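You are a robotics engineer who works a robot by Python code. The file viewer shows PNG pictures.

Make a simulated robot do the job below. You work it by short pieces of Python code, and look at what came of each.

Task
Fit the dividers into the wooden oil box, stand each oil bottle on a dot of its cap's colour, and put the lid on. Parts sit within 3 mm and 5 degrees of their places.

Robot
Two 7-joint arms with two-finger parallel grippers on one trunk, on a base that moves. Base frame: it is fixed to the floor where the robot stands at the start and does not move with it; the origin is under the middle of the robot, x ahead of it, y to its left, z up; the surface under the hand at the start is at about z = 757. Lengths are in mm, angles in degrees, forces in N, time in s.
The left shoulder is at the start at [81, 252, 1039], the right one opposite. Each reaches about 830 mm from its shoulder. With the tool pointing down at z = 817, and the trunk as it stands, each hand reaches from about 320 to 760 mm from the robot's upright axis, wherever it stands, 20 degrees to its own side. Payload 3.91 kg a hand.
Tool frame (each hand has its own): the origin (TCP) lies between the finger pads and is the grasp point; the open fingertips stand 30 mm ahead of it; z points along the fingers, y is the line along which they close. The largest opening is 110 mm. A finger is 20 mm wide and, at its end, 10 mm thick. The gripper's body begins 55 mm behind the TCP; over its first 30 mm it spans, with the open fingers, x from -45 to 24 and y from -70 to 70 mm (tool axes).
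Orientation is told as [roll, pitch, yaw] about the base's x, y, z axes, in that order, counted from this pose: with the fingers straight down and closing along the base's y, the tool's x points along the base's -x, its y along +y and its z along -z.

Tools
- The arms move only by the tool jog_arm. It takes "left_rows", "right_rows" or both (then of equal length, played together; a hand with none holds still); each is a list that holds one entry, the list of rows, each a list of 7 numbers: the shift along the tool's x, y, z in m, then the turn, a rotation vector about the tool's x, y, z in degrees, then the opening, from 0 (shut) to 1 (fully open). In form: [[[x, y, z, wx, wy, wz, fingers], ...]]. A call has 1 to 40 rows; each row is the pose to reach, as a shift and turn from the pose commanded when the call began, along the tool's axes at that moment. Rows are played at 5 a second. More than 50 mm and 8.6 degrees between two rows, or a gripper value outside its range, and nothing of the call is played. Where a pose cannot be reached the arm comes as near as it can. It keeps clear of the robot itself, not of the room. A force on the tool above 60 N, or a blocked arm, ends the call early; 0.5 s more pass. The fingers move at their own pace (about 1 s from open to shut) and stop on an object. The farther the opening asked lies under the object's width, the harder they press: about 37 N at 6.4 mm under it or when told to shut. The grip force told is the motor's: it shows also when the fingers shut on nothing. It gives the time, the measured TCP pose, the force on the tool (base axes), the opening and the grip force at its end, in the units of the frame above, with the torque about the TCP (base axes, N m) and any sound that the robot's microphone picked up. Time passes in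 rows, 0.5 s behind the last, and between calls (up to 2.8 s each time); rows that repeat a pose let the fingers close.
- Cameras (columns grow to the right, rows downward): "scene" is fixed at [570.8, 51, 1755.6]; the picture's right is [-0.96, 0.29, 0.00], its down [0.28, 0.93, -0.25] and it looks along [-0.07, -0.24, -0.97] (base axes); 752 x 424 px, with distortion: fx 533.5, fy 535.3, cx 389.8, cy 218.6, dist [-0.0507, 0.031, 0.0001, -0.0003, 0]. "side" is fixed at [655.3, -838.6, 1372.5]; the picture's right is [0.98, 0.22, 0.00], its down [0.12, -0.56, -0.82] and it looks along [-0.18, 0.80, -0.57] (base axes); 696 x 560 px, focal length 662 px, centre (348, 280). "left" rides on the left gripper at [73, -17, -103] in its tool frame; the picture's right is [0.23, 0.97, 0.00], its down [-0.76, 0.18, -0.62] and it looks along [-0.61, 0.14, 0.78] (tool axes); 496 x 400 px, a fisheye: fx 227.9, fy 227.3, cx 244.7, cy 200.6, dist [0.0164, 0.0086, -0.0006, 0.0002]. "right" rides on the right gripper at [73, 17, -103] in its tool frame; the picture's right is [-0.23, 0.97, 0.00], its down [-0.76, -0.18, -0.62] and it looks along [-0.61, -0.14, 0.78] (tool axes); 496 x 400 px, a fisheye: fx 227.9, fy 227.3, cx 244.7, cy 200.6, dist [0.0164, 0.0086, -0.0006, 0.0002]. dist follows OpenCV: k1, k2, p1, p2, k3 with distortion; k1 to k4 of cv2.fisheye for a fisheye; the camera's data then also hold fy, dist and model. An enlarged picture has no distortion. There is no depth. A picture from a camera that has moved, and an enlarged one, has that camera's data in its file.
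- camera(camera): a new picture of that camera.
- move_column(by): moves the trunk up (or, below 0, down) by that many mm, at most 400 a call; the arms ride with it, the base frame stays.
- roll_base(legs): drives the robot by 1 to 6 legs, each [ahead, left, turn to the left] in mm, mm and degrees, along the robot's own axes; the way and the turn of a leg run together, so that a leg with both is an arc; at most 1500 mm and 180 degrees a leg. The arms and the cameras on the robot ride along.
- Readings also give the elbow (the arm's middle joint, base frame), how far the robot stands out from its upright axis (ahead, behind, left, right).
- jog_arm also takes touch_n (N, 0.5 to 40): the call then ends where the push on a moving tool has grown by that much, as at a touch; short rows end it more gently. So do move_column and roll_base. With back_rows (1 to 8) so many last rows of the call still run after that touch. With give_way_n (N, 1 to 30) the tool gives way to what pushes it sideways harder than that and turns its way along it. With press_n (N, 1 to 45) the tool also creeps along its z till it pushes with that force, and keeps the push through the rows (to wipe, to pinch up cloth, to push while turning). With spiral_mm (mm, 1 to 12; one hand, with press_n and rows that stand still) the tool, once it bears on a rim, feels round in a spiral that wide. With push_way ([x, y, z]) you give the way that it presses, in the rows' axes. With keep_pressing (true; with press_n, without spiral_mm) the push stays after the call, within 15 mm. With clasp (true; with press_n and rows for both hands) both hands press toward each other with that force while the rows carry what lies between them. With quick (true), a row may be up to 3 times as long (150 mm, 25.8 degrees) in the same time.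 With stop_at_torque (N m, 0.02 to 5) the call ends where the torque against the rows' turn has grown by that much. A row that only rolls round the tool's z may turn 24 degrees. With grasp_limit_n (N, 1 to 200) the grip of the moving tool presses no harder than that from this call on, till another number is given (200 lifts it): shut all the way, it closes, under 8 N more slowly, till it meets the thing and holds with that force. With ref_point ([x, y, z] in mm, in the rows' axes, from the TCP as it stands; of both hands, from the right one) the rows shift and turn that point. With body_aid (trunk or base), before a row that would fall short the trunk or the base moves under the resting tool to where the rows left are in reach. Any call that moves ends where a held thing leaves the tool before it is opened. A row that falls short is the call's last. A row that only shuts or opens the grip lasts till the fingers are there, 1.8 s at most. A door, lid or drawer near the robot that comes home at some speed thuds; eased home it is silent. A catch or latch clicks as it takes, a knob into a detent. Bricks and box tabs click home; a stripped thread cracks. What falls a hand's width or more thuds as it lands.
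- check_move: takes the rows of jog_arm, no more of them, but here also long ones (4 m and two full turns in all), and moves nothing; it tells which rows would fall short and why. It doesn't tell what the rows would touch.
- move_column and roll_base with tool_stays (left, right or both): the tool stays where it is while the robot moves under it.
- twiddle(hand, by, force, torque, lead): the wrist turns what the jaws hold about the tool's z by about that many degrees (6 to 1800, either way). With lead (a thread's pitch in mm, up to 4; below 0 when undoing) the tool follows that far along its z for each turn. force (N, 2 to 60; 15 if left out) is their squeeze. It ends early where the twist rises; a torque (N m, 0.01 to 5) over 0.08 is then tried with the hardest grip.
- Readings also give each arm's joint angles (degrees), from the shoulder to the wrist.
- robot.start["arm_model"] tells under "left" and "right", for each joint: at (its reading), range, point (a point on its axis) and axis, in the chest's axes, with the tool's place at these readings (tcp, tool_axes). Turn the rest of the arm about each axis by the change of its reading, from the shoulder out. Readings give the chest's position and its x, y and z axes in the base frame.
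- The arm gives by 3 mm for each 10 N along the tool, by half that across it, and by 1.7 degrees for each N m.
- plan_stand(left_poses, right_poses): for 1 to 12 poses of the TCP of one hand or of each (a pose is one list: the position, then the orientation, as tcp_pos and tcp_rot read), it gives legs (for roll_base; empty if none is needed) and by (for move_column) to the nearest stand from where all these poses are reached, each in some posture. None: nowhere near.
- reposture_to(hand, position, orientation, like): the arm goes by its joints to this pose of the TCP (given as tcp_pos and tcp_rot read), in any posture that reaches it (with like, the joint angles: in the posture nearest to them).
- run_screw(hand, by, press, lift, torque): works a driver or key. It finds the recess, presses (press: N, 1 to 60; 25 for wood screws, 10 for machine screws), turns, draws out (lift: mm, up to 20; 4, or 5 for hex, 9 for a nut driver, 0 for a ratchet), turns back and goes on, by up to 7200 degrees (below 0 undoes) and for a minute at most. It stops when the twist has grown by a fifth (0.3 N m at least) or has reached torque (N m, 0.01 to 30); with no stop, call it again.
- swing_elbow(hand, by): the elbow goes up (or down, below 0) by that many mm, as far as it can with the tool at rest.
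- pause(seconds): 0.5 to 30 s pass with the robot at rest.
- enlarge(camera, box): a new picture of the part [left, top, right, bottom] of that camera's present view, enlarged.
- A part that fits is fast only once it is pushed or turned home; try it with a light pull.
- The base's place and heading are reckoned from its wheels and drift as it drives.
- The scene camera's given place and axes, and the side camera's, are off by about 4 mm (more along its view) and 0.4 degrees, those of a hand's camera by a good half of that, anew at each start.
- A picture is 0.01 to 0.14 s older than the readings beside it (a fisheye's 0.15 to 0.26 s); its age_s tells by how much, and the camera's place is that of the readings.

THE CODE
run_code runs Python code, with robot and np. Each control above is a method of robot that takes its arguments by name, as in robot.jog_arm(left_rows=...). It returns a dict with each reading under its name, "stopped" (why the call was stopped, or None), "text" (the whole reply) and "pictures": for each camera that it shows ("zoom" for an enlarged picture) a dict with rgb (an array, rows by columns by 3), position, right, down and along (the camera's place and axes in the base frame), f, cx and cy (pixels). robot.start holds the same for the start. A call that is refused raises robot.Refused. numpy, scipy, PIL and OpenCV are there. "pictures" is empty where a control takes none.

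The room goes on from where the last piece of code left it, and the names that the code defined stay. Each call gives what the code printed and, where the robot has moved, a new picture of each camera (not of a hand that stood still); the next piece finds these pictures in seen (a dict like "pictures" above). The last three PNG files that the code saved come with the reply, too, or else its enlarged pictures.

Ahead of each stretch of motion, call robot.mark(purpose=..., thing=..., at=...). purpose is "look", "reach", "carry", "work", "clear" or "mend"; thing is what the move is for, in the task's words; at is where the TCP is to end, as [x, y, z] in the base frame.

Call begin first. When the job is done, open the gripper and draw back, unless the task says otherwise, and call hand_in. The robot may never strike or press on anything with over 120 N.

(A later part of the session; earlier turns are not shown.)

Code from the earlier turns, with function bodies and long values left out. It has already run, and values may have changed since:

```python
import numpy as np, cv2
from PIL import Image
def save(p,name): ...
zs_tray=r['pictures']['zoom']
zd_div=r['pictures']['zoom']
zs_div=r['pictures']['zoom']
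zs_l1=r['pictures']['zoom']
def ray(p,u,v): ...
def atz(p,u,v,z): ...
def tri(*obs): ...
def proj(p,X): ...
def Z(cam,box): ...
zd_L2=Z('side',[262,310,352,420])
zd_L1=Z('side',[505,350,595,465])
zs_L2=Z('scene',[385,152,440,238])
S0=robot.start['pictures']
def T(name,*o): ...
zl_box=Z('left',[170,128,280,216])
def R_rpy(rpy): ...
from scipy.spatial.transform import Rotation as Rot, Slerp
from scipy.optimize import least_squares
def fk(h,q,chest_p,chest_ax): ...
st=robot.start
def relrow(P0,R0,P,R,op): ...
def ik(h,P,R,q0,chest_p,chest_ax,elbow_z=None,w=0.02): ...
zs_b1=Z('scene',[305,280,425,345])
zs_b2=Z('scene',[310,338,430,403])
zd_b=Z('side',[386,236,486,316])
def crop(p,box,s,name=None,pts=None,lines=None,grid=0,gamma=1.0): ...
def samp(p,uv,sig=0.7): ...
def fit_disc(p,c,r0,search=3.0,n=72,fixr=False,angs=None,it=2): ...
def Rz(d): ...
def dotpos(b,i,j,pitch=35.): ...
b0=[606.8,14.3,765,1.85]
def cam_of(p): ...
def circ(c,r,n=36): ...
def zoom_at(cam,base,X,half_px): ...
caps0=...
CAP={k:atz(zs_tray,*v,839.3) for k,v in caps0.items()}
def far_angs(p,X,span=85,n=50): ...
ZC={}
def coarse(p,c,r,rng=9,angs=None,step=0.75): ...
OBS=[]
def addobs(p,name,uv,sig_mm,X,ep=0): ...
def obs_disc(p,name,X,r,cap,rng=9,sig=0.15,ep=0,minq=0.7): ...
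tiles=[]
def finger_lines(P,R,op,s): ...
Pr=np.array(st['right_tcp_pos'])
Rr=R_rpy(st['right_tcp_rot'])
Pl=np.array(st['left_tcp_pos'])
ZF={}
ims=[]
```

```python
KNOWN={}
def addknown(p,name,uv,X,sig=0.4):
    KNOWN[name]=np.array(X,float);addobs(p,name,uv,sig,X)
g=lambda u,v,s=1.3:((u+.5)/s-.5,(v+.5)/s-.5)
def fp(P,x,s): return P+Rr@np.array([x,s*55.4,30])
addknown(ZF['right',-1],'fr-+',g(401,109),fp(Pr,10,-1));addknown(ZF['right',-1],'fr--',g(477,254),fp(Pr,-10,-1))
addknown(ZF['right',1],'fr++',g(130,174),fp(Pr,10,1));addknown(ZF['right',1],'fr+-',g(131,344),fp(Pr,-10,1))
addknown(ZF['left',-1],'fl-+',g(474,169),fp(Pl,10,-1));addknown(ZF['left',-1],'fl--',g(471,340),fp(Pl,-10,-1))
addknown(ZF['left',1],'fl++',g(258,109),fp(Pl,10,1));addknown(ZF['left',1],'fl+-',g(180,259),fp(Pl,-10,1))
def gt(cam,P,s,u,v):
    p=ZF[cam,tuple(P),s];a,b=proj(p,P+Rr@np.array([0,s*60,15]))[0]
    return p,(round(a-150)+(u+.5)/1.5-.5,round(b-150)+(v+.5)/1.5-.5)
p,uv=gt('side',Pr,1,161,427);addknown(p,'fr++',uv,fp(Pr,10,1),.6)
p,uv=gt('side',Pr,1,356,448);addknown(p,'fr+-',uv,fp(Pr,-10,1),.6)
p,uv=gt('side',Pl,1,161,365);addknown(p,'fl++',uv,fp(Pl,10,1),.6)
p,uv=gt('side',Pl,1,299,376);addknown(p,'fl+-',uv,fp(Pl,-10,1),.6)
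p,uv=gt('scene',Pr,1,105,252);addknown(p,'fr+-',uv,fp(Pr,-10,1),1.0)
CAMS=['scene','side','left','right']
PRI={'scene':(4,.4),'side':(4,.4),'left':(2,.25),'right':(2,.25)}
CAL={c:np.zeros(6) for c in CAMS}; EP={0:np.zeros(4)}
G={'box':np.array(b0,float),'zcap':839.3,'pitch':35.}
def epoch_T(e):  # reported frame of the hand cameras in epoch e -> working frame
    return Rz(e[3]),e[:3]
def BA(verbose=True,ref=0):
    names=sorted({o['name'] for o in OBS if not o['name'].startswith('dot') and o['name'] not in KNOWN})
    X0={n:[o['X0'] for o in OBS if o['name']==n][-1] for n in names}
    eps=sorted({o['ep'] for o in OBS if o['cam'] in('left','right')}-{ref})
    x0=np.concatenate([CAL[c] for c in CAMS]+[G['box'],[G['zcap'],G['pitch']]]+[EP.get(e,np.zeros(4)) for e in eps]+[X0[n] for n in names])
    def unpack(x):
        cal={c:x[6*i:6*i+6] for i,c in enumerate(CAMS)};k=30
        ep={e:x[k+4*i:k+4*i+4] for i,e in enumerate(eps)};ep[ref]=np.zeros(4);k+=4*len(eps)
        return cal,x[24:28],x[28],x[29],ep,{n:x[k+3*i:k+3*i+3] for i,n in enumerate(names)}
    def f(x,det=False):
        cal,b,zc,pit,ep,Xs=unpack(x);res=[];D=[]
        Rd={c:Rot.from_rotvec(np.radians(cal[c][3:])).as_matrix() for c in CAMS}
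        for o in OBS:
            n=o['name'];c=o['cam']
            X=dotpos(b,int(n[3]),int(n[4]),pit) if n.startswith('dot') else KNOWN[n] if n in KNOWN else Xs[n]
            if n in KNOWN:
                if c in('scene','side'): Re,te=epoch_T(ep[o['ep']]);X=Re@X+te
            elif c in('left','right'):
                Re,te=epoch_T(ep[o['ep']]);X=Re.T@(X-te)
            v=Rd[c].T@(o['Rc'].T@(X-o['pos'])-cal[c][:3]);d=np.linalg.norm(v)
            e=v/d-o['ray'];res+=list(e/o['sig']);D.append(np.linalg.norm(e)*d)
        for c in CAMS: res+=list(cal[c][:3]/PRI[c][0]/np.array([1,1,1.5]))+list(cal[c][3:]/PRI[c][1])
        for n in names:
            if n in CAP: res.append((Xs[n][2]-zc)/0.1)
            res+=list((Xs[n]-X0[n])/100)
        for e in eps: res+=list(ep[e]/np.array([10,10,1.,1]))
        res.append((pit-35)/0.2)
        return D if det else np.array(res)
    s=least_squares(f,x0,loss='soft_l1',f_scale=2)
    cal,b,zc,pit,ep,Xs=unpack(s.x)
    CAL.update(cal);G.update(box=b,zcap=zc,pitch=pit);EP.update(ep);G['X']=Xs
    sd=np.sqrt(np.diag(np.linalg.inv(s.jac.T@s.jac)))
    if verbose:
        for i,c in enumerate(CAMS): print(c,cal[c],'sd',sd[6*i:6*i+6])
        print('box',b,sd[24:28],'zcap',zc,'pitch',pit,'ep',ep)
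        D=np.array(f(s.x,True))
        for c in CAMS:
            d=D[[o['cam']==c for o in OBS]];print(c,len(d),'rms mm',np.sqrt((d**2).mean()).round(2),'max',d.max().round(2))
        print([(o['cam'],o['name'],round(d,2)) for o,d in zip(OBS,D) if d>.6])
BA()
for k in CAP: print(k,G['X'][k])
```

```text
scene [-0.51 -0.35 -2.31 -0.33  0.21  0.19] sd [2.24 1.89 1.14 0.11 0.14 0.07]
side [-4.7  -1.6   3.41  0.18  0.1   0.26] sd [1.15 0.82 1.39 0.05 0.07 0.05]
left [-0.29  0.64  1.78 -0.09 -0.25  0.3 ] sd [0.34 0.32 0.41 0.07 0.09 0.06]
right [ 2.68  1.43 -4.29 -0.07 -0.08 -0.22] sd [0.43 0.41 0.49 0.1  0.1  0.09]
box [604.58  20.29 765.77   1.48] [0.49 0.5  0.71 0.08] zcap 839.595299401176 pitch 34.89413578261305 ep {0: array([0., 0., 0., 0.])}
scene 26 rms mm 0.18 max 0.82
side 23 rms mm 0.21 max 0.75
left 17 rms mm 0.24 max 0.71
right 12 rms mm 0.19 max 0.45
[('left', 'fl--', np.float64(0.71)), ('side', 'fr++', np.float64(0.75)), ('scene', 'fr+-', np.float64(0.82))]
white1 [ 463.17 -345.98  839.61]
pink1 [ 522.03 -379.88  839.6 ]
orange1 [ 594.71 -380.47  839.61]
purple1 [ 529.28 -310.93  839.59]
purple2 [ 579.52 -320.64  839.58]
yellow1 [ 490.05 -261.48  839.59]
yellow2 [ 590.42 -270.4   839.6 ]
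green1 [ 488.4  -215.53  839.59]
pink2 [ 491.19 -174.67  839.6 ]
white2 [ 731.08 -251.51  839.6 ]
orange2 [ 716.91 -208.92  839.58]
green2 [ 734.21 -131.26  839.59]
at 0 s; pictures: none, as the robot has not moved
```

```python
CUR={'ep':0}
def fix(p,cam=None):
    c=cam or cam_of(p);q=dict(p);cal=CAL[c]
    Rc=np.array([p['right'],p['down'],p['along']],float).T
    pos=np.array(p['position'],float)+Rc@cal[:3];R=Rc@Rot.from_rotvec(np.radians(cal[3:])).as_matrix()
    if c in('left','right'):
        Re,te=epoch_T(EP.get(p.get('ep',0),np.zeros(4)));pos=Re@pos+te;R=Re@R
    q.update(position=pos,right=R[:,0],down=R[:,1],along=R[:,2],cam=c,raw=p);return q
def edge_fit(pics,segfun,x0,free,search=(4,2,1.2),prior=None,sig=0.7,verbose=False,step=2.0):
    # segfun(x,pic)-> list of (A,B); search in mm
    x=np.array(x0,float)
    for s in search:
        M=[]
        for pi,p in enumerate(pics):
            for si,(A,B) in enumerate(segfun(x,p)):
                A=np.array(A);B=np.array(B);n=max(3,int(np.linalg.norm(B-A)/step));ts=np.linspace(.08,.92,n)
                X=A+(B-A)*ts[:,None];uv=proj(p,X);uv2=proj(p,X+(B-A)*1e-3);t=uv2-uv;t/=np.linalg.norm(t,axis=1)[:,None];nn=np.stack([-t[:,1],t[:,0]],1)
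                sc=p['f']/((X-p['position'])@p['along'])
                k=np.linspace(-1,1,41)
                pts=uv[:,None]+nn[:,None]*(k[None,:,None]*(s*sc)[:,None,None])
                I=sum(samp(p,pts+t[:,None]*d,sig) for d in(-1,0,1))/3
                gr=np.linalg.norm(np.gradient(I,axis=1),axis=2)
                for i in range(n):
                    if np.isnan(gr[i]).any(): continue
                    w=gr[i]*np.exp(-0.5*(k/0.8)**2);j=w.argmax()
                    if j in(0,40): continue
                    gg=gr[i]
                    while 0<j<40 and max(gg[j-1],gg[j+1])>gg[j]: j+= 1 if gg[j+1]>gg[j-1] else -1
                    if j in(0,40): continue
                    if gg[j]/(s*sc[i]/20)<1.2: continue
                    den=gg[j-1]-2*gg[j]+gg[j+1];dj=0.5*(gg[j-1]-gg[j+1])/den if den<0 else 0
                    M.append((pi,si,ts[i],uv[i]+nn[i]*(k[j]+dj*.05)*s*sc[i],nn[i],sc[i]))
        pi_=np.array([m[0] for m in M]);si_=np.array([m[1] for m in M]);t_=np.array([m[2] for m in M]);E=np.array([m[3] for m in M]);N=np.array([m[4] for m in M]);SC=np.array([m[5] for m in M])
        def f(z):
            y=x.copy();y[free]=z;r=np.zeros(len(M))
            for pi,p in enumerate(pics):
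                k=pi_==pi
                if not k.any(): continue
                S=np.array(segfun(y,p),float)[si_[k]]
                r[k]=((proj(p,S[:,0]+(S[:,1]-S[:,0])*t_[k,None])-E[k])*N[k]).sum(1)/SC[k]
            pr=(z-np.array(x0,float)[free])/(np.array(prior) if prior is not None else 10)*0.15
            return np.concatenate([r,pr])
        so=least_squares(f,x[free],loss='cauchy',f_scale=0.2);x[free]=so.x
    r=f(so.x)[:len(M)]
    sd=0.2*np.sqrt(np.diag(np.linalg.inv(so.jac.T@so.jac+1e-9*np.eye(len(free)))))
    if verbose:
        for pi in range(len(pics)):
            print(pi,[(si,int(((pi_==pi)&(si_==si)).sum()),round(float(np.median(r[(pi_==pi)&(si_==si)])),2)) for si in np.unique(si_[pi_==pi]).tolist()])
    return x,round(float((abs(r)<.3).mean()),2),sd
def box_edges(c,R,dims,campos,only=None):
    # cuboid centre c, rotation R, full dims; returns visible edges as dict key->(A,B)
    h=np.array(dims)/2;cl=R.T@(np.array(campos)-c);out={}
    for ax in range(3):
        o=[i for i in range(3) if i!=ax]
        for s0 in(-1,1):
            for s1 in(-1,1):
                vis=(cl[o[0]]*s0>h[o[0]]) or (cl[o[1]]*s1>h[o[1]])
                a=np.zeros(3);a[o[0]]=s0*h[o[0]];a[o[1]]=s1*h[o[1]];b=a.copy();a[ax]=-h[ax];b[ax]=h[ax]
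                out[(ax,s0,s1)]=(c+R@a,c+R@b,vis)
    return out
# divider: x=[cx,cy,ztop,yaw,len,thick,height,lean]; long axis = local y
def div_pose(x):
    R=Rz(x[3])@Rot.from_euler('y',x[7],degrees=True).as_matrix();return np.array(x[:3])-R@[0,0,x[6]/2],R,[x[5],x[4],x[6]]
def div_segs_factory(x0,pics):
    keys={}
    for p in pics:
        e=box_edges(*div_pose(x0),p['position']);keys[id(p)]=[k for k,v in e.items() if v[2]]
    def fn(x,p):
        e=box_edges(*div_pose(x),p['position']);return [e[k][:2] for k in keys[id(p)]]
    return fn
def draw(p,segs,s=1,box=None,gamma=.8,grid=0):
    H,W=p['rgb'].shape[:2]
    return crop(p,box or [0,0,W,H],s,lines=[proj(p,np.linspace(a,b,6)) for a,b in segs],gamma=gamma,grid=grid)
pts={'L2':((zd_L2,243,420),(zs_L2,301,30),(zd_L2,378,58),(zs_L2,418,371)),
'L1':((zd_L1,379,456),(zs_l1,283,36),(zd_L1,343,48),(zs_l1,367,335)),
'S1':((zd_div,99,345),(zs_div,471,45),(zd_div,131,85),(zs_div,547,292)),
'S2':((zd_div,317,377),(zs_div,313,94),(zd_div,325,111),(zs_div,386,343)),
'S3':((zd_div,542,412),(zs_div,153,143),(zd_div,526,138),(zs_div,222,394))}
DIV={};tiles=[]
for k,o in pts.items():
    A,e1=tri(*[(fix(p),u,v) for p,u,v in o[:2]]);B,e2=tri(*[(fix(p),u,v) for p,u,v in o[2:]])
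    c=(A+B)/2;x0=[c[0],c[1],803.5,np.degrees(np.arctan2(-(B-A)[0],(B-A)[1])),np.linalg.norm(B-A),3,40,0]
    pics=[fix(zoom_at('scene',S0['scene'],c-[0,0,20],85)),fix(zoom_at('side',S0['side'],c-[0,0,20],75))]
    fn=div_segs_factory(x0,pics)
    x,q,sd=edge_fit(pics,fn,x0,list(range(8)),search=(1.5,1,.8),prior=[2,2,2,2,2,.5,3,2]);DIV[k]=x
    print(k,np.array(x0),'\n  ',x,q,sd)
    row=[]
    for p in pics:
        u,v=proj(p,c-[0,0,20])[0];H=p['rgb'].shape[0]
        row.append(cv2.resize(draw(p,fn(x,p),1,[u-110,0,u+110,H]),(264,int(H*1.2))))
    tiles.append(np.vstack(row))
Image.fromarray(np.hstack([t[:min(t.shape[0] for t in tiles)] for t in tiles])).save('a.png')
```

```text
L2 [ 450.39 -212.74  803.5     1.2   141.82    3.     40.      0.  ] 
   [ 450.51 -213.64  805.6     1.39  141.53    3.02   40.06    0.61] 0.92 [0.03 0.07 0.13 0.02 0.15 0.03 0.21 0.08]
L1 [ 766.47 -227.11  803.5     1.66  141.07    3.     40.      0.  ] 
   [ 766.91 -227.16  803.44    1.61  141.46    3.07   36.55    0.52] 0.94 [0.03 0.05 0.12 0.02 0.11 0.03 0.24 0.09]
S1 [ 625.53 -336.27  803.5     1.36  106.15    3.     40.      0.  ] 
   [ 625.41 -333.    808.35    1.44  108.37    2.94   28.76    0.87] 0.92 [0.01 0.07 0.14 0.02 0.16 0.03 0.4  0.06]
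S2 [ 689.14 -334.42  803.5     1.4   105.95    3.     40.      0.  ] 
   [ 689.25 -334.    805.12    1.4   106.49    3.     36.37    0.  ] 0.93 [0.02 0.06 0.15 0.02 0.15 0.03 0.28 0.07]
S3 [ 753.09 -332.91  803.5     1.29  105.87    3.     40.      0.  ] 
   [ 753.27 -333.09  803.44    1.4   106.57    3.04   36.44    0.27] 0.93 [0.03 0.06 0.12 0.03 0.12 0.03 0.34 0.1 ]
at 0 s; pictures: a.png
```

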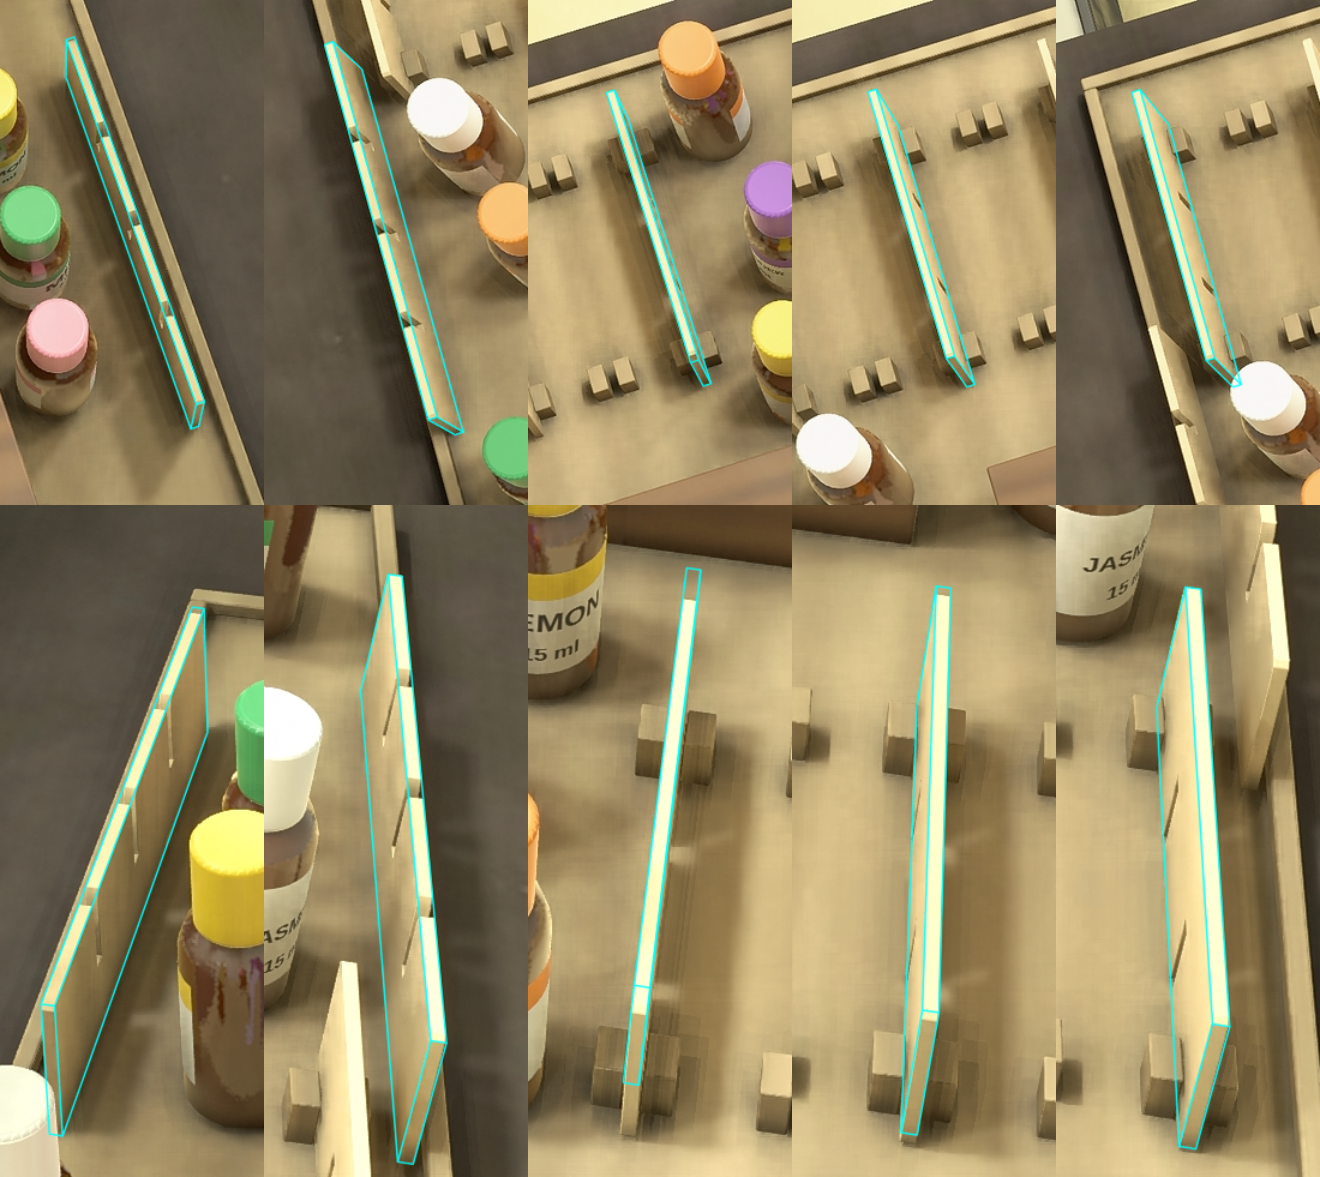

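```python
for k,o in pts.items():
    A,e1=tri(*[(fix(p),u,v) for p,u,v in o[:2]]);B,e2=tri(*[(fix(p),u,v) for p,u,v in o[2:]]);print(k,A,e1,B,e2)
def aty(p,u,v,y):
    o,d=ray(p,u,v); return o+d*(y-o[1])/d[1]
for (u,v),y in (((93,419),-389.3),((305,454),-387.4),((523,489),-386)): print('bottom',aty(fix(zd_div),u,v,y))
# box corners, hand-picked in the big crops
A1=lambda u,v:(60+(u+.5)/2.5-.5,20+(v+.5)/2.5-.5)
A2=lambda u,v:(130+(u+.5)/2.5-.5,60+(v+.5)/2.5-.5)
A3=lambda u,v:((u+.5)/1.8-.5,(v+.5)/1.8-.5)
f1,f2,f3=fix(zs_b1),fix(zs_b2),fix(zd_b)
def inbox(X): return Rz(-G['box'][3])@(X-[G['box'][0],G['box'][1],0])
for nm,a,b in [('outer -x-y',(f1,*A1(1076,84)),(f3,*A3(96,723))),('outer +x-y',(f1,*A1(92,416)),(f3,*A3(1117,834))),
   ('outer +x+y',(f2,*A2(243,741)),(f3,*A3(1154,142))),('outer -x+y',(f2,*A2(1254,391)),(f3,*A3(247,57))),
   ('inner -x-y',(f1,*A1(1050,139)),(f3,*A3(143,705))),('inner +x-y',(f1,*A1(145,444)),(f3,*A3(1076,805))),
   ('inner +x+y',(f2,*A2(270,686)),(f3,*A3(1113,162))),('inner -x+y',(f2,*A2(1199,359)),(f3,*A3(280,82))),
   ('ledge +x+y',(f2,*A2(214,814)),(f3,*A3(1194,238))),('ledge -x+y',(f2,*A2(1327,425)),(f3,*A3(194,142))),
   ('liner +y a',(f2,*A2(851,457)),(f3,*A3(587,120))),('liner +y b',(f2,*A2(909,434)),(f3,*A3(528,114)))]:
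    X,e=tri(a,b);print(nm,inbox(X),e)
zd_lid=fix(Z('side',[340,285,495,415]));zs_lid=fix(Z('scene',[265,185,410,292]))
_=crop(zd_lid,[0,0,696,560],1.5,'a.png',grid=20);_=crop(zs_lid,[100,0,700,424],2,'b.png',grid=20)
```

```text
L2 [ 451.88 -283.63  803.33] [0.54, 0.54] [ 448.91 -141.85  802.67] [0.52, 0.52]
L1 [ 768.51 -297.62  802.86] [0.13, 0.13] [ 764.43 -156.61  803.24] [0.58, 0.58]
S1 [ 626.79 -389.33  802.57] [0.08, 0.08] [ 624.27 -283.21  802.94] [0.1, 0.1]
S2 [ 690.44 -387.38  802.74] [0.12, 0.12] [ 687.84 -281.46  802.89] [0.06, 0.06]
S3 [ 754.28 -385.83  802.55] [0.19, 0.19] [ 751.9  -279.98  803.1 ] [0.31, 0.31]
bottom [ 627.07 -389.3   767.47]
bottom [ 691.   -387.4   766.38]
bottom [ 754.86 -386.    766.43]
outer -x-y [-58.72 -76.1  805.55] [0.06, 0.06]
outer +x-y [ 58.67 -75.85 805.19] [0.12, 0.12]
outer +x+y [ 58.57  75.98 805.36] [0.26, 0.26]
outer -x+y [-58.57  76.28 805.05] [0.13, 0.13]
inner -x-y [-53.89 -71.13 805.25] [0.12, 0.12]
inner +x-y [ 53.89 -70.96 805.12] [0.11, 0.11]
inner +x+y [ 53.85  71.47 804.56] [0.02, 0.02]
inner -x+y [-53.78  71.16 804.84] [0.02, 0.02]
ledge +x+y [ 65.6   83.18 786.97] [0.18, 0.18]
ledge -x+y [-65.63  83.21 786.89] [0.11, 0.11]
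liner +y a [-13.8   68.82 804.93] [0.26, 0.26]
liner +y b [-21.03  68.51 805.2 ] [0.14, 0.14]
at 0 s; pictures: a.png, b.png
```

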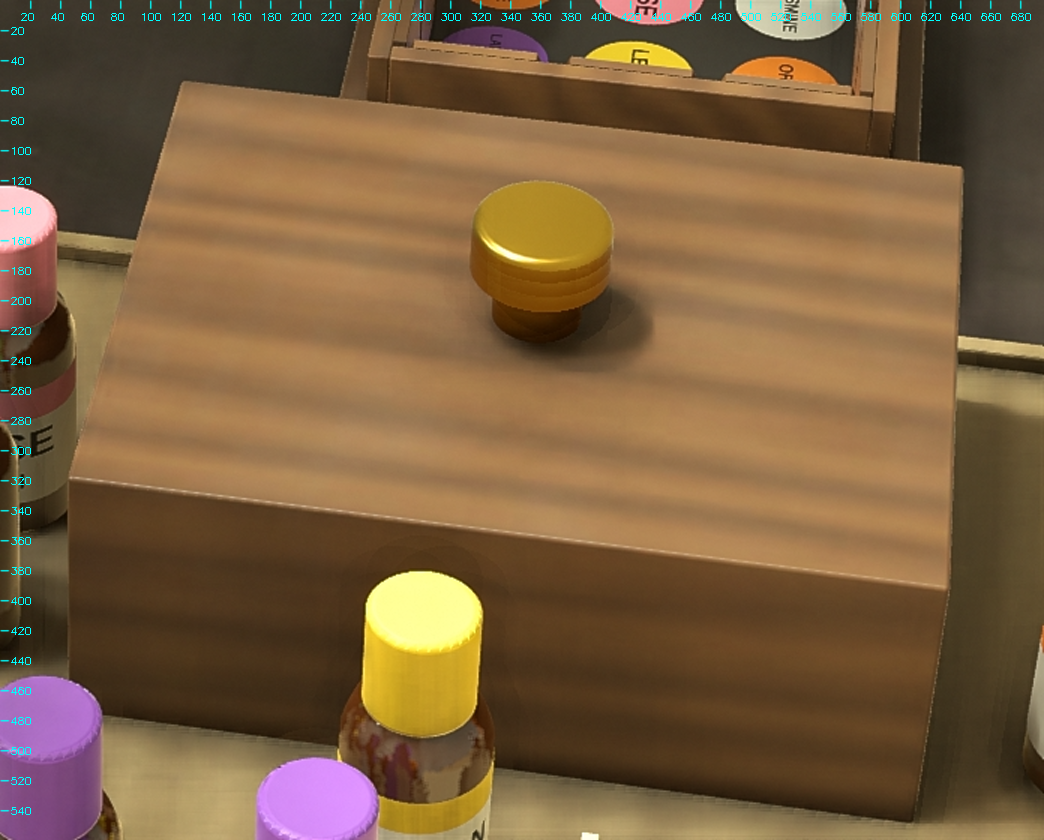

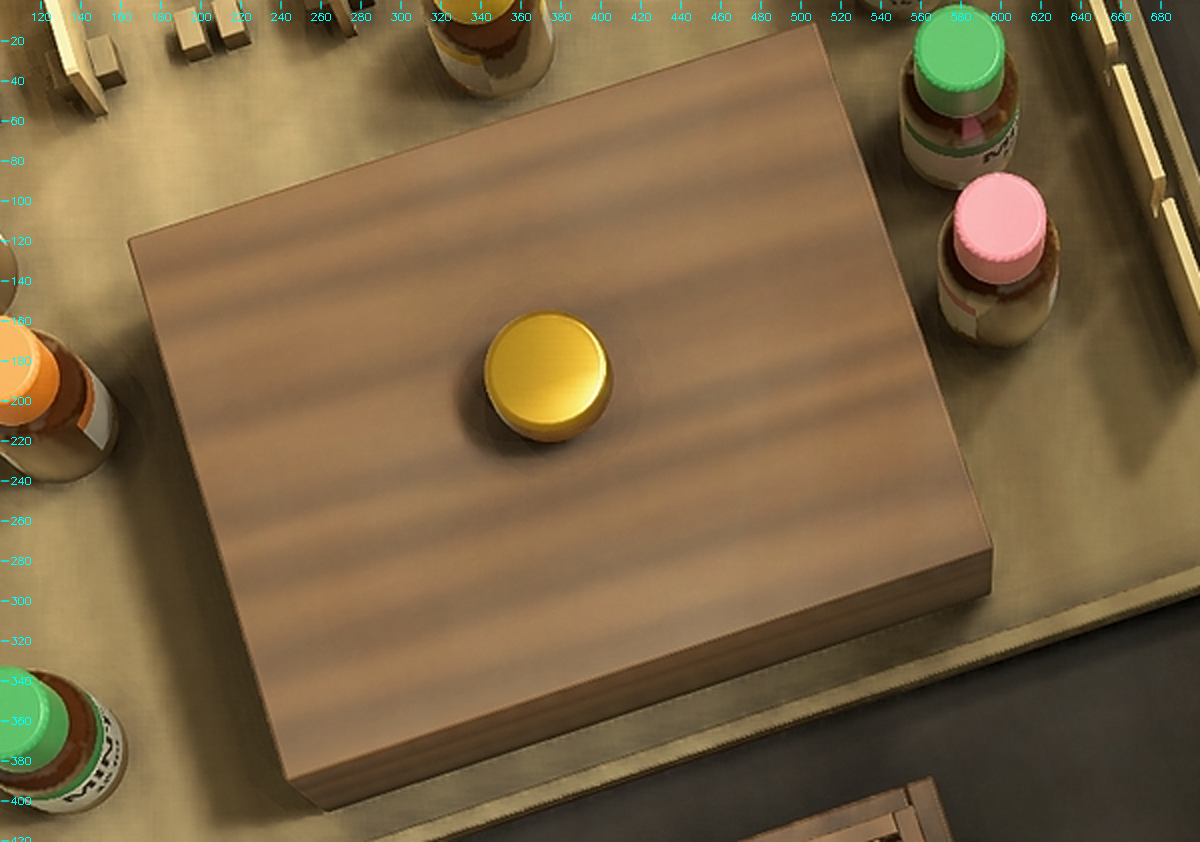

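```python
CMD={h:(np.array(st[h+'_tcp_pos'],float),R_rpy(st[h+'_tcp_rot'])) for h in('left','right')}
OPEN={'left':110.,'right':110.}
LAST={'r':st}
def RY(yaw): return R_rpy([0,0,yaw])
def plan(h,wps,acc=14.,wmax=7.5,start=None):
    # wps: dicts p, R (or yaw), op (mm), v (mm/row on the leg to it), r (corner radius at it)
    P0,R0=start or CMD[h]
    Ps=[P0];Rs=[R0];Os=[OPEN[h]];Vs=[];Cr=[0]
    for w in wps:
        Ps.append(np.array(w['p'],float));Rs.append(w['R'] if 'R' in w else RY(w['yaw']) if 'yaw' in w else Rs[-1]);Os.append(w.get('op',Os[-1]));Vs.append(w.get('v',45));Cr.append(w.get('r',0))
    n=len(wps);Ls=[max(np.linalg.norm(Ps[i+1]-Ps[i]),1e-6) for i in range(n)]
    cr=[0]+[min(Cr[i],Ls[i-1]*(1 if i==1 else .5 if Cr[i-1]>Ls[i-1]/2 else 1-Cr[i-1]/Ls[i-1]),Ls[i]*(1 if i==n-1 else .5 if Cr[i+1]>Ls[i]/2 else 1-Cr[i+1]/Ls[i])) for i in range(1,n)]+[0]
    cum=np.concatenate([[0],np.cumsum(Ls)]);S=np.linspace(0,cum[-1],1500)
    lin=lambda s:np.array([np.interp(s,cum,np.array(Ps)[:,k]) for k in range(3)]).T
    X=lin(S)
    for i in range(1,n):
        if cr[i]>0:
            k=abs(S-cum[i])<cr[i];t=((S[k]-cum[i]+cr[i])/(2*cr[i]))[:,None]
            a,b=lin(cum[i]-cr[i]),lin(cum[i]+cr[i]);X[k]=(1-t)**2*a+2*t*(1-t)*Ps[i]+t**2*b
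    idx=np.clip(np.searchsorted(cum,S,side='right')-1,0,n-1);u=(S-cum[idx])/np.array(Ls)[idx];us=.5*u+.5*u*u*(3-2*u)
    RR=Slerp(np.arange(n+1),Rot.from_matrix(np.array(Rs)))(np.clip(idx+us,0,n));O=np.interp(idx+u,np.arange(n+1),Os)
    ds=np.linalg.norm(np.diff(X,axis=0),axis=1);da=np.degrees((RR[:-1].inv()*RR[1:]).magnitude())
    de=np.maximum(np.maximum(ds,da*45/wmax),1e-9)
    vm=np.minimum(np.array(Vs,float)[idx[:-1]]*de/np.maximum(ds,1e-9),45)
    v=np.concatenate([[0],np.minimum(vm[:-1],vm[1:]),[0]])
    for i in range(1,n):
        if cr[i]==0 and (Ps[i]-Ps[i-1])@(Ps[i+1]-Ps[i])/Ls[i]/Ls[i-1]<.9: v[np.argmin(abs(S-cum[i]))]=3
    for i in range(len(de)): v[i+1]=min(v[i+1],np.sqrt(v[i]**2+2*acc*de[i]))
    for i in range(len(de)-1,-1,-1): v[i]=min(v[i],np.sqrt(v[i+1]**2+2*acc*de[i]))
    t=np.concatenate([[0],np.cumsum(2*de/(v[:-1]+v[1:]))]);N=max(1,int(np.ceil(t[-1])))
    out=[]
    for tt in np.linspace(0,t[-1],N+1)[1:]:
        j=np.interp(tt,t,np.arange(len(t)));j0=min(int(j),len(t)-2);f=j-j0
        out.append((X[j0]*(1-f)+X[j0+1]*f,RR[int(round(j))].as_matrix(),O[j0]*(1-f)+O[j0+1]*f))
    out[-1]=(Ps[-1],Rs[-1],Os[-1])
    return out
def rows_of(h,poses):
    P0,R0=CMD[h];return [relrow(P0,R0,P,R,float(np.clip(o/110,0,1))) for P,R,o in poses]
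def meas(h='right',r=None):
    r=r or LAST['r'];return np.array(r[h+'_tcp_pos'],float),R_rpy(r[h+'_tcp_rot'])
def rpy(R): return Rot.from_matrix(R@np.diag([-1.,1,-1])).as_euler('xyz',degrees=True)
def report(r,h='right'):
    P,R=meas(h,r)
    print('t',r['time_s'],'stop:',r['stopped'],'| pos',P,'rot',r[h+'_tcp_rot'],'| meas-cmd',P-CMD[h][0],np.degrees(Rot.from_matrix(R@CMD[h][1].T).as_rotvec()),'\n   F',r[h+'_wrist_force'],'M',r[h+'_moment'],'open',r[h+'_opening'],'grip',r[h+'_gripper_force'],'q',r[h+'_joint angles'],'base',r['robot x, y, heading'],'chest',r['chest position'])
    ex=[l for l in r['text'].split('\n') if not any(l.startswith(k) for k in r.keys())]
    if ex: print('   ',ex)
def check(h,poses):
    t=robot.check_move(**{h+'_rows':[rows_of(h,poses)]})['text'];return t
def play(h,poses,chk=True,**kw):
    assert len(poses)<=40,len(poses)
    if chk:
        t=check(h,poses)
        if not t.startswith('every row is in reach'): raise RuntimeError(t)
    r=robot.jog_arm(**{h+'_rows':[rows_of(h,poses)]},**kw);LAST['r']=r
    CMD[h]=(np.array(poses[-1][0],float),poses[-1][1]);OPEN[h]=poses[-1][2]
    report(r,h)
    if r['stopped']: CMD[h]=meas(h,r)
    return r
def go(wps,h='right',acc=14.,**kw): return play(h,plan(h,wps,acc),**kw)
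robot.mark(purpose='clear',thing='left hand, away from the oil box',at=[440,290,1005])
r=go([dict(p=[440,290,1005])],h='left')
robot.mark(purpose='reach',thing='dividers (drive closer to the table)',at=[456,-365,1092])
r=robot.roll_base(legs=[[95,0,0]]);LAST['r']=r;print(r['text'])
for h in CMD: CMD[h]=meas(h,r)
```

```text
t 2.4 stop: None | pos [ 439.1  290.6 1004.9] rot [-0.1, 0.0, 0.0] | meas-cmd [-0.9  0.6 -0.1] [-0.1  0.   0. ] 
   F [-0.1, 0.1, 0.3] M [-0.02, 0.0, -0.01] open 110.0 grip 0.2 q [138.5, 60.0, -80.1, 115.7, -72.6, 106.9, -121.0] base [-1.2, 0.8, -0.1] chest [64.8, 0.6, 1051.6]
time_s: 3.9
left_tcp_pos: [533.3, 289.2, 1005.2]
left_tcp_rot: [0.0, 0.0, 0.0]
left_wrist_force: [1.4, -0.5, -0.5]
left_moment: [-0.04, 0.01, 0.02]
left_opening: 110.0
left_gripper_force: 0.1
left_joint angles: [138.5, 60.0, -80.2, 115.8, -72.7, 106.9, -120.9]
left_elbow: [359.6, 525.1, 1097.3]
right_tcp_pos: [454.7, -365.7, 1091.9]
right_tcp_rot: [0.0, 0.0, 0.0]
right_wrist_force: [0.9, -0.3, 0.7]
right_moment: [0.03, -0.01, 0.02]
right_opening: 110.3
right_gripper_force: 0.1
right_joint angles: [34.2, 121.6, 26.4, 116.9, 130.4, -96.4, 36.6]
right_elbow: [197.2, -528.2, 1225.8]
trunk travel left (down, up): [-303.0, 211.0]
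robot x, y, heading: [88.4, -3.3, -0.1]
stands out: [490.0, 315.0, 596.0, 609.0]
chest position: [156.2, -0.5, 1052.9]
chest axes: [[0.834, -0.0006, -0.5518], [0.0007, 1.0, 0.0], [0.5518, -0.0004, 0.834]]
at 4 s; pictures: scene, right, left, side
```

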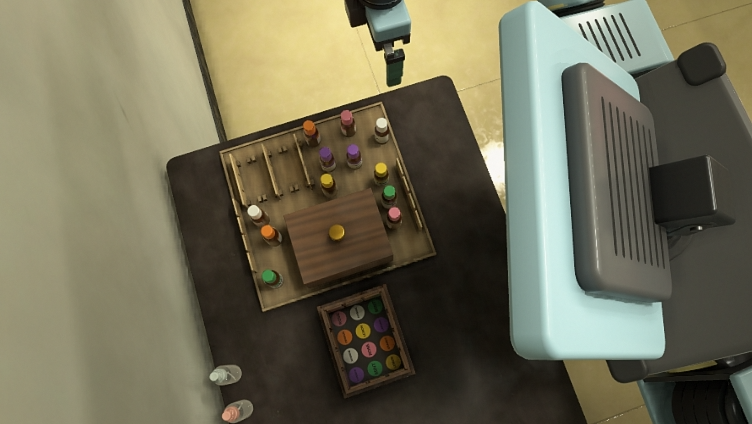

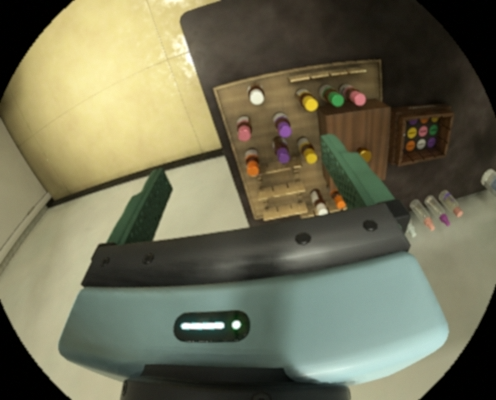

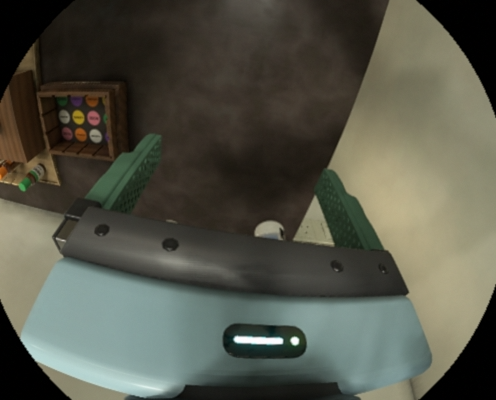

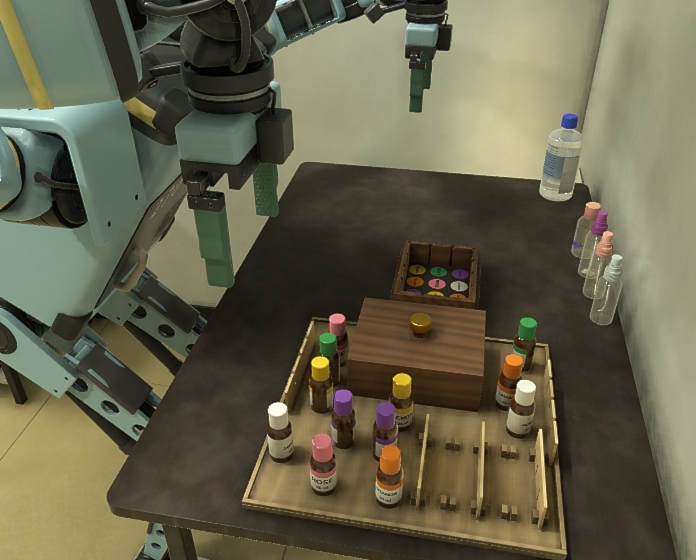

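```python
import warnings; warnings.filterwarnings('ignore')
CUR['ep']=1;EP[1]=np.zeros(4)
def base_pic(cam):
    p=robot.camera(camera=cam)['pictures'][cam];p['cam']=cam;p['ep']=CUR['ep'];return p
def zat(cam,X,half_mm,base=None):
    b=base or base_pic(cam);q=fix(b);d=np.linalg.norm(np.array(X)-q['position'])
    p=zoom_at(cam,q,X,max(half_mm/d*b['f'],20));p['ep']=CUR['ep'];return p
def obs2(p,name,X,r,cap,rng=4,sig=.2,minq=.7):
    q=fix(p);an=far_angs(q,X,100) if cap else None
    c=coarse(q,np.array(X,float),r,rng,an,step=.5) if rng else X
    o=fit_disc(q,c,r,1.2,angs=an,it=3,fixr=True)
    if o is None: return None
    if o[2]>=minq: addobs(p,name,proj(q,o[0])[0],sig,o[0],CUR['ep'])
    return o
def survey(cam,caps=(),dots=(),rng=4,show=None,minq=.7):
    b=base_pic(cam);tiles=[]
    for k in list(caps)+list(dots):
        cap=isinstance(k,str);X=G['X'][k] if cap else dotpos(G['box'],*k,G['pitch']);r=10.4 if cap else 13.5
        p=zat(cam,X,32,b);o=obs2(p,k if cap else 'dot%d%d'%k,X,r,cap,rng,minq=minq)
        if o is None: print(cam,k,None);continue
        print(cam,k,(o[0]-X)[:2],round(o[2],2),end=' | ')
        tiles.append(cv2.resize(crop(p,[0,0,2000,2000],1,lines=[proj(fix(p),circ(o[0],r))]),(220,220),interpolation=cv2.INTER_AREA))
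    print()
    if show:
        while len(tiles)%6: tiles.append(tiles[0]*0)
        Image.fromarray(np.vstack([np.hstack(tiles[i:i+6]) for i in range(0,len(tiles),6)])).save(show)
survey('right',['white1','pink1','orange1','purple1','purple2','yellow1','yellow2','green1','pink2','white2'],[(1,0),(1,1),(1,2),(1,3),(2,0),(2,1),(2,2),(2,3)],rng=7,show='a.png')
survey('left',['green2'],[(i,j) for i in(1,2) for j in(0,1,2)],rng=7,show='b.png')
```

```text
right white1 [ 2.33 -0.03] 1.0 | right pink1 [2.36 0.03] 1.0 | right orange1 [1.9  0.18] 0.94 | right purple1 [ 2.24 -0.15] 1.0 | right purple2 [ 2.35 -0.  ] 1.0 | right yellow1 [ 2.22 -0.09] 1.0 | right yellow2 [ 2.06 -0.06] 1.0 | right green1 [ 2.23 -0.04] 1.0 | right pink2 [ 2.04 -0.21] 1.0 | right white2 [-3.36 -1.41] 0.34 | right (1, 0) [-7.04  0.49] 0.22 | right (1, 1) [1.8  0.04] 0.92 | right (1, 2) [1.84 0.06] 0.99 | right (1, 3) [1.73 0.06] 0.97 | right (2, 0) [-2.92  1.23] 0.28 | right (2, 1) [1.93 0.16] 0.97 | right (2, 2) [ 1.72 -0.08] 1.0 | right (2, 3) [1.83 0.11] 1.0 | 
left green2 [-0.23  0.82] 0.72 | left (1, 0) [ 0.47 -0.22] 1.0 | left (1, 1) [ 0.51 -0.14] 1.0 | left (1, 2) [ 0.41 -0.34] 1.0 | left (2, 0) [ 0.31 -0.11] 1.0 | left (2, 1) [ 0.2  -0.11] 1.0 | left (2, 2) [ 0.29 -0.2 ] 1.0 |
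at 4 s; pictures: a.png, b.png
```

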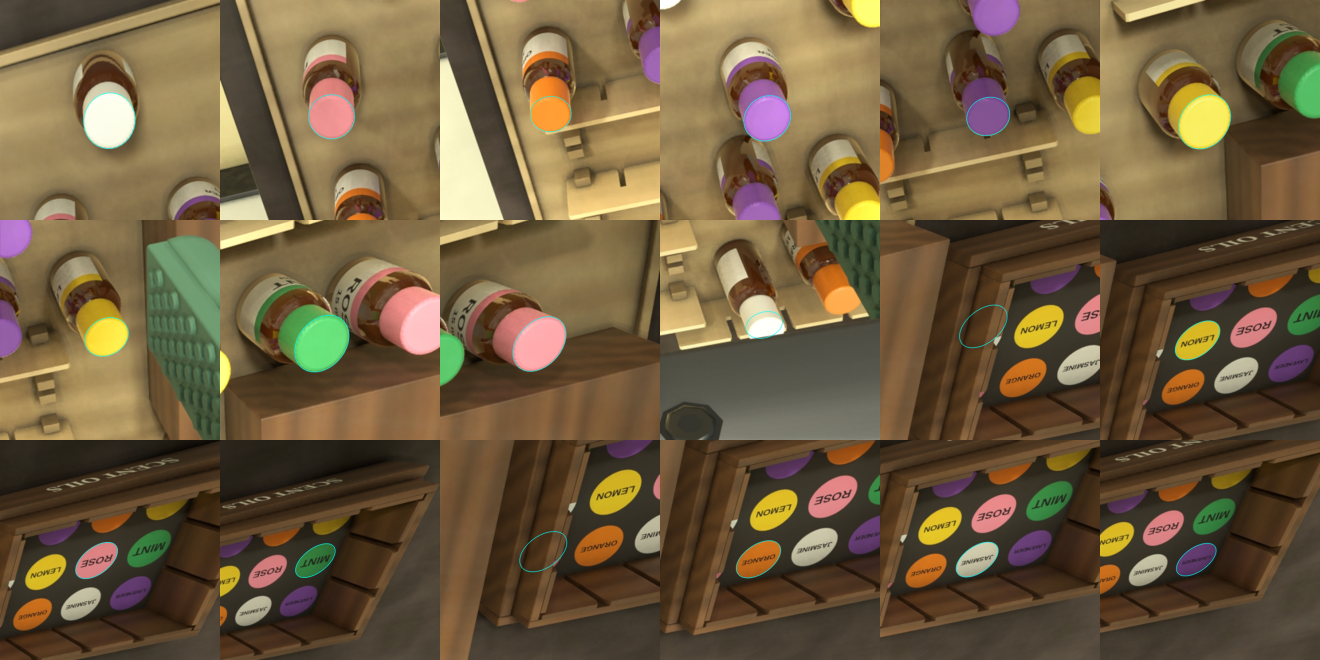

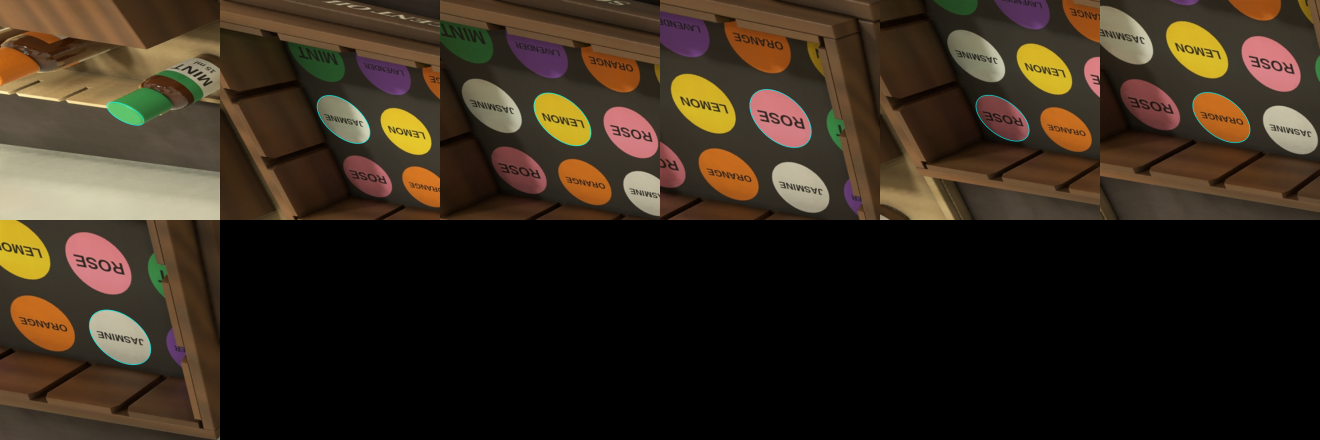

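```python
OBS=[o for o in OBS if o['ep']==0]
for k,o in pts.items():
    x=DIV[k];x0=x.copy();x0[2]=802.9;x0[6]=36.6;x0[7]=0;x0[4]=141.45 if k[0]=='L' else 106.5;x0[5]=3
    A,_=tri(*[(fix(p),u,v) for p,u,v in o[:2]]);B,_=tri(*[(fix(p),u,v) for p,u,v in o[2:]]);x0[:2]=((A+B)/2)[:2]
    c=x0[:3]
    pics=[fix(zoom_at('scene',fix(S0['scene']),c-[0,0,20],85)),fix(zoom_at('side',fix(S0['side']),c-[0,0,20],75))]
    x,q,sd=edge_fit(pics,div_segs_factory(x0,pics),x0,[0,1,3,7],search=(1.2,.8),prior=[2,.5,2,2]);DIV[k]=x;print(k,x,q)
r=LAST['r'];cp=np.array(r['chest position']);ca=r['chest axes']
Pt=np.array([452,-213,935.]);Rt=RY(91.4)
for ez in (1040,1080,1120):
    q,e,pp=ik('right',Pt,Rt,np.array([144,55,-116,139,90,-75,-8.]),cp,ca,ez);print(ez,q,e,pp[3])
q,e,pp=ik('right',Pt,Rt,np.array([144,55,-116,139,90,-75,-8.]),cp,ca,1090)
qs=np.array(r['right_joint angles'])
for t in np.linspace(0,1,9):
    P,R,pp=fk('right',qs+(q-qs)*t,cp,ca);print(round(t,2),P,R[:,2],pp[3])
qlike=q
```

```text
L2 [ 450.12 -213.61  802.9     1.39  141.45    3.     36.6    -0.29] 0.67
L1 [ 767.01 -227.17  802.9     1.59  141.45    3.     36.6     0.61] 0.9
S1 [ 625.57 -336.08  802.9     1.44  106.5     3.     36.6     0.22] 0.84
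S2 [ 689.46 -334.44  802.9     1.36  106.5     3.     36.6     0.17] 0.93
S3 [ 753.38 -333.16  802.9     1.38  106.5     3.     36.6     0.32] 0.89
1040 [ 120.14   53.54  -67.85  136.45  102.99 -104.75   -7.23] 8.167267397591897e-05 [ 392.91 -503.81 1040.29]
1080 [132.73  55.52 -81.87 136.45 105.1  -96.93  -9.22] 6.246616550277253e-05 [ 381.92 -510.2  1080.19]
1120 [146.02  55.63 -96.58 136.45 107.46 -89.24 -11.47] 4.000777407016452e-05 [ 370.09 -510.51 1120.08]
0.0 [ 453.86 -366.58 1091.2 ] [-0.  0. -1.] [ 197.12 -528.97 1227.93]
0.12 [ 439.89 -399.54 1064.03] [ 0.02  0.09 -1.  ] [ 168.97 -555.44 1182.82]
0.25 [ 434.38 -407.82 1029.54] [ 0.03  0.19 -0.98] [ 161.45 -573.96 1132.36]
0.38 [ 438.02 -392.97  996.26] [ 0.02  0.28 -0.96] [ 174.89 -583.85 1084.91]
0.5 [ 446.83 -360.1   970.53] [-0.01  0.33 -0.94] [ 206.35 -584.88 1048.33]
0.62 [ 455.05 -316.93  954.27] [-0.04  0.33 -0.94] [ 250.12 -577.28 1028.7 ]
0.75 [ 458.4  -272.45  945.32] [-0.06  0.28 -0.96] [ 298.73 -561.71 1029.41]
0.88 [ 456.34 -235.43  939.74] [-0.05  0.16 -0.99] [ 344.16 -539.16 1050.78]
1.0 [ 452. -213.  935.] [ 0.  0. -1.] [ 379.05 -510.84 1090.17]
at 4 s; pictures: 210_zoom.png, 211_zoom.png, 212_zoom.png
```

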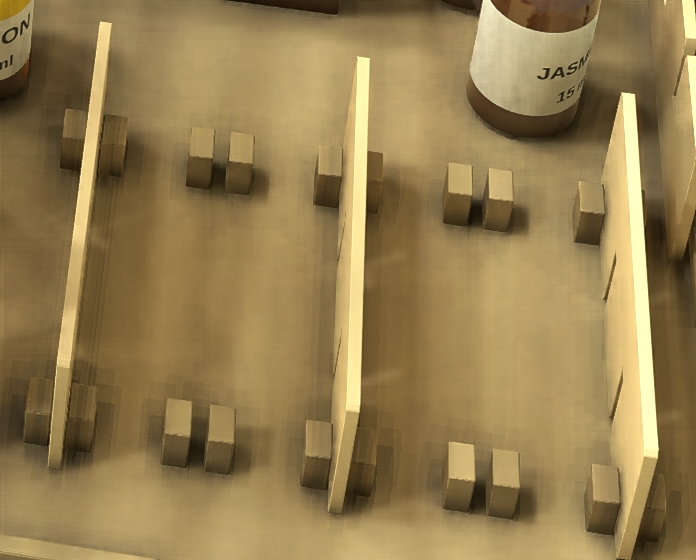

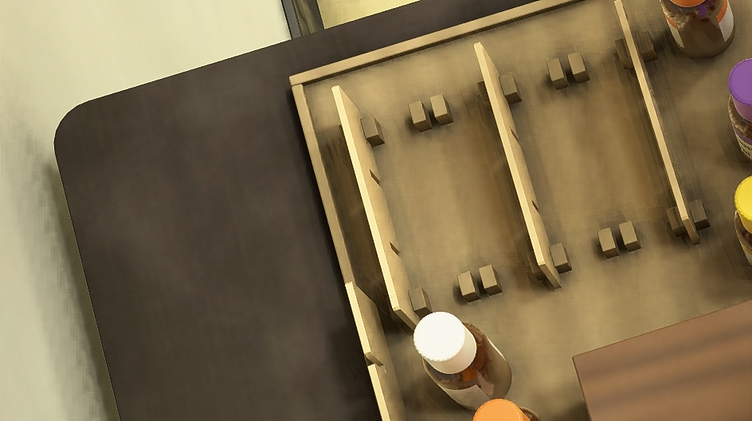

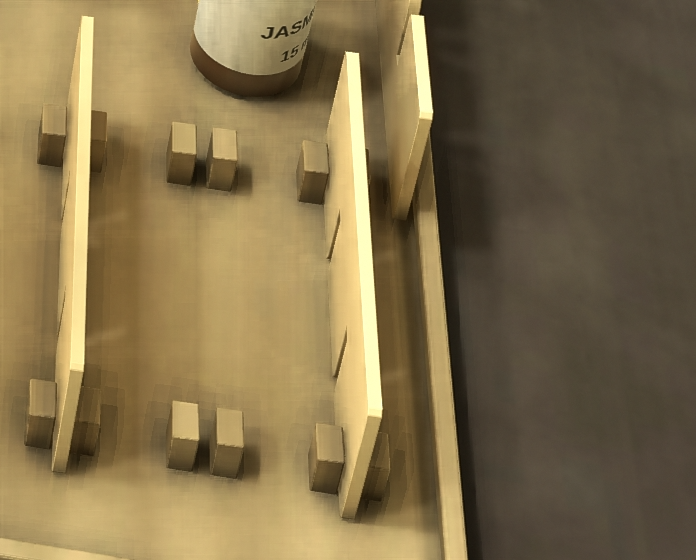

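```python
robot.mark(purpose='reach',thing='near long divider',at=[451,-213,945])
r=robot.reposture_to(hand='right',position=[451,-213,945],orientation=[0,0,91.4],like=[float(x) for x in qlike]);LAST['r']=r
CMD['right']=(np.array([451,-213,945.]),RY(91.4));report(r)
survey('right',['yellow1','yellow2','green1','pink2','purple1','purple2'],[(0,2),(0,3),(1,2),(1,3),(2,2),(2,3)],rng=5,show='a.png')
```

```text
t 8.4 stop: None | pos [ 451.5 -212.7  945. ] rot [-0.1, 0.2, 91.4] | meas-cmd [0.5 0.3 0. ] [-0.2 -0.1  0. ] 
   F [0.5, 0.1, 0.4] M [-0.02, 0.03, 0.02] open 110.3 grip 0.1 q [139.0, 55.7, -86.3, 136.1, 107.9, -95.0, -10.0] base [88.8, -3.3, -0.1] chest [156.5, -0.4, 1052.2]
right yellow1 [0.27 0.18] 1.0 | right yellow2 [0.34 0.35] 1.0 | right green1 [0.16 0.3 ] 0.98 | right pink2 [0.03 0.16] 1.0 | right purple1 [0.48 0.17] 1.0 | right purple2 [0.12 0.46] 0.76 | right (0, 2) [ 2.61 -3.01] 0.33 | right (0, 3) [ 3.9  -4.29] 0.28 | right (1, 2) [ 4.08 -5.68] 0.31 | right (1, 3) [-1.37  4.71] 0.22 | right (2, 2) [4.91 1.78] 0.29 | right (2, 3) [4.97 4.47] 0.31 |
at 8 s; pictures: scene, right, side, a.png
```

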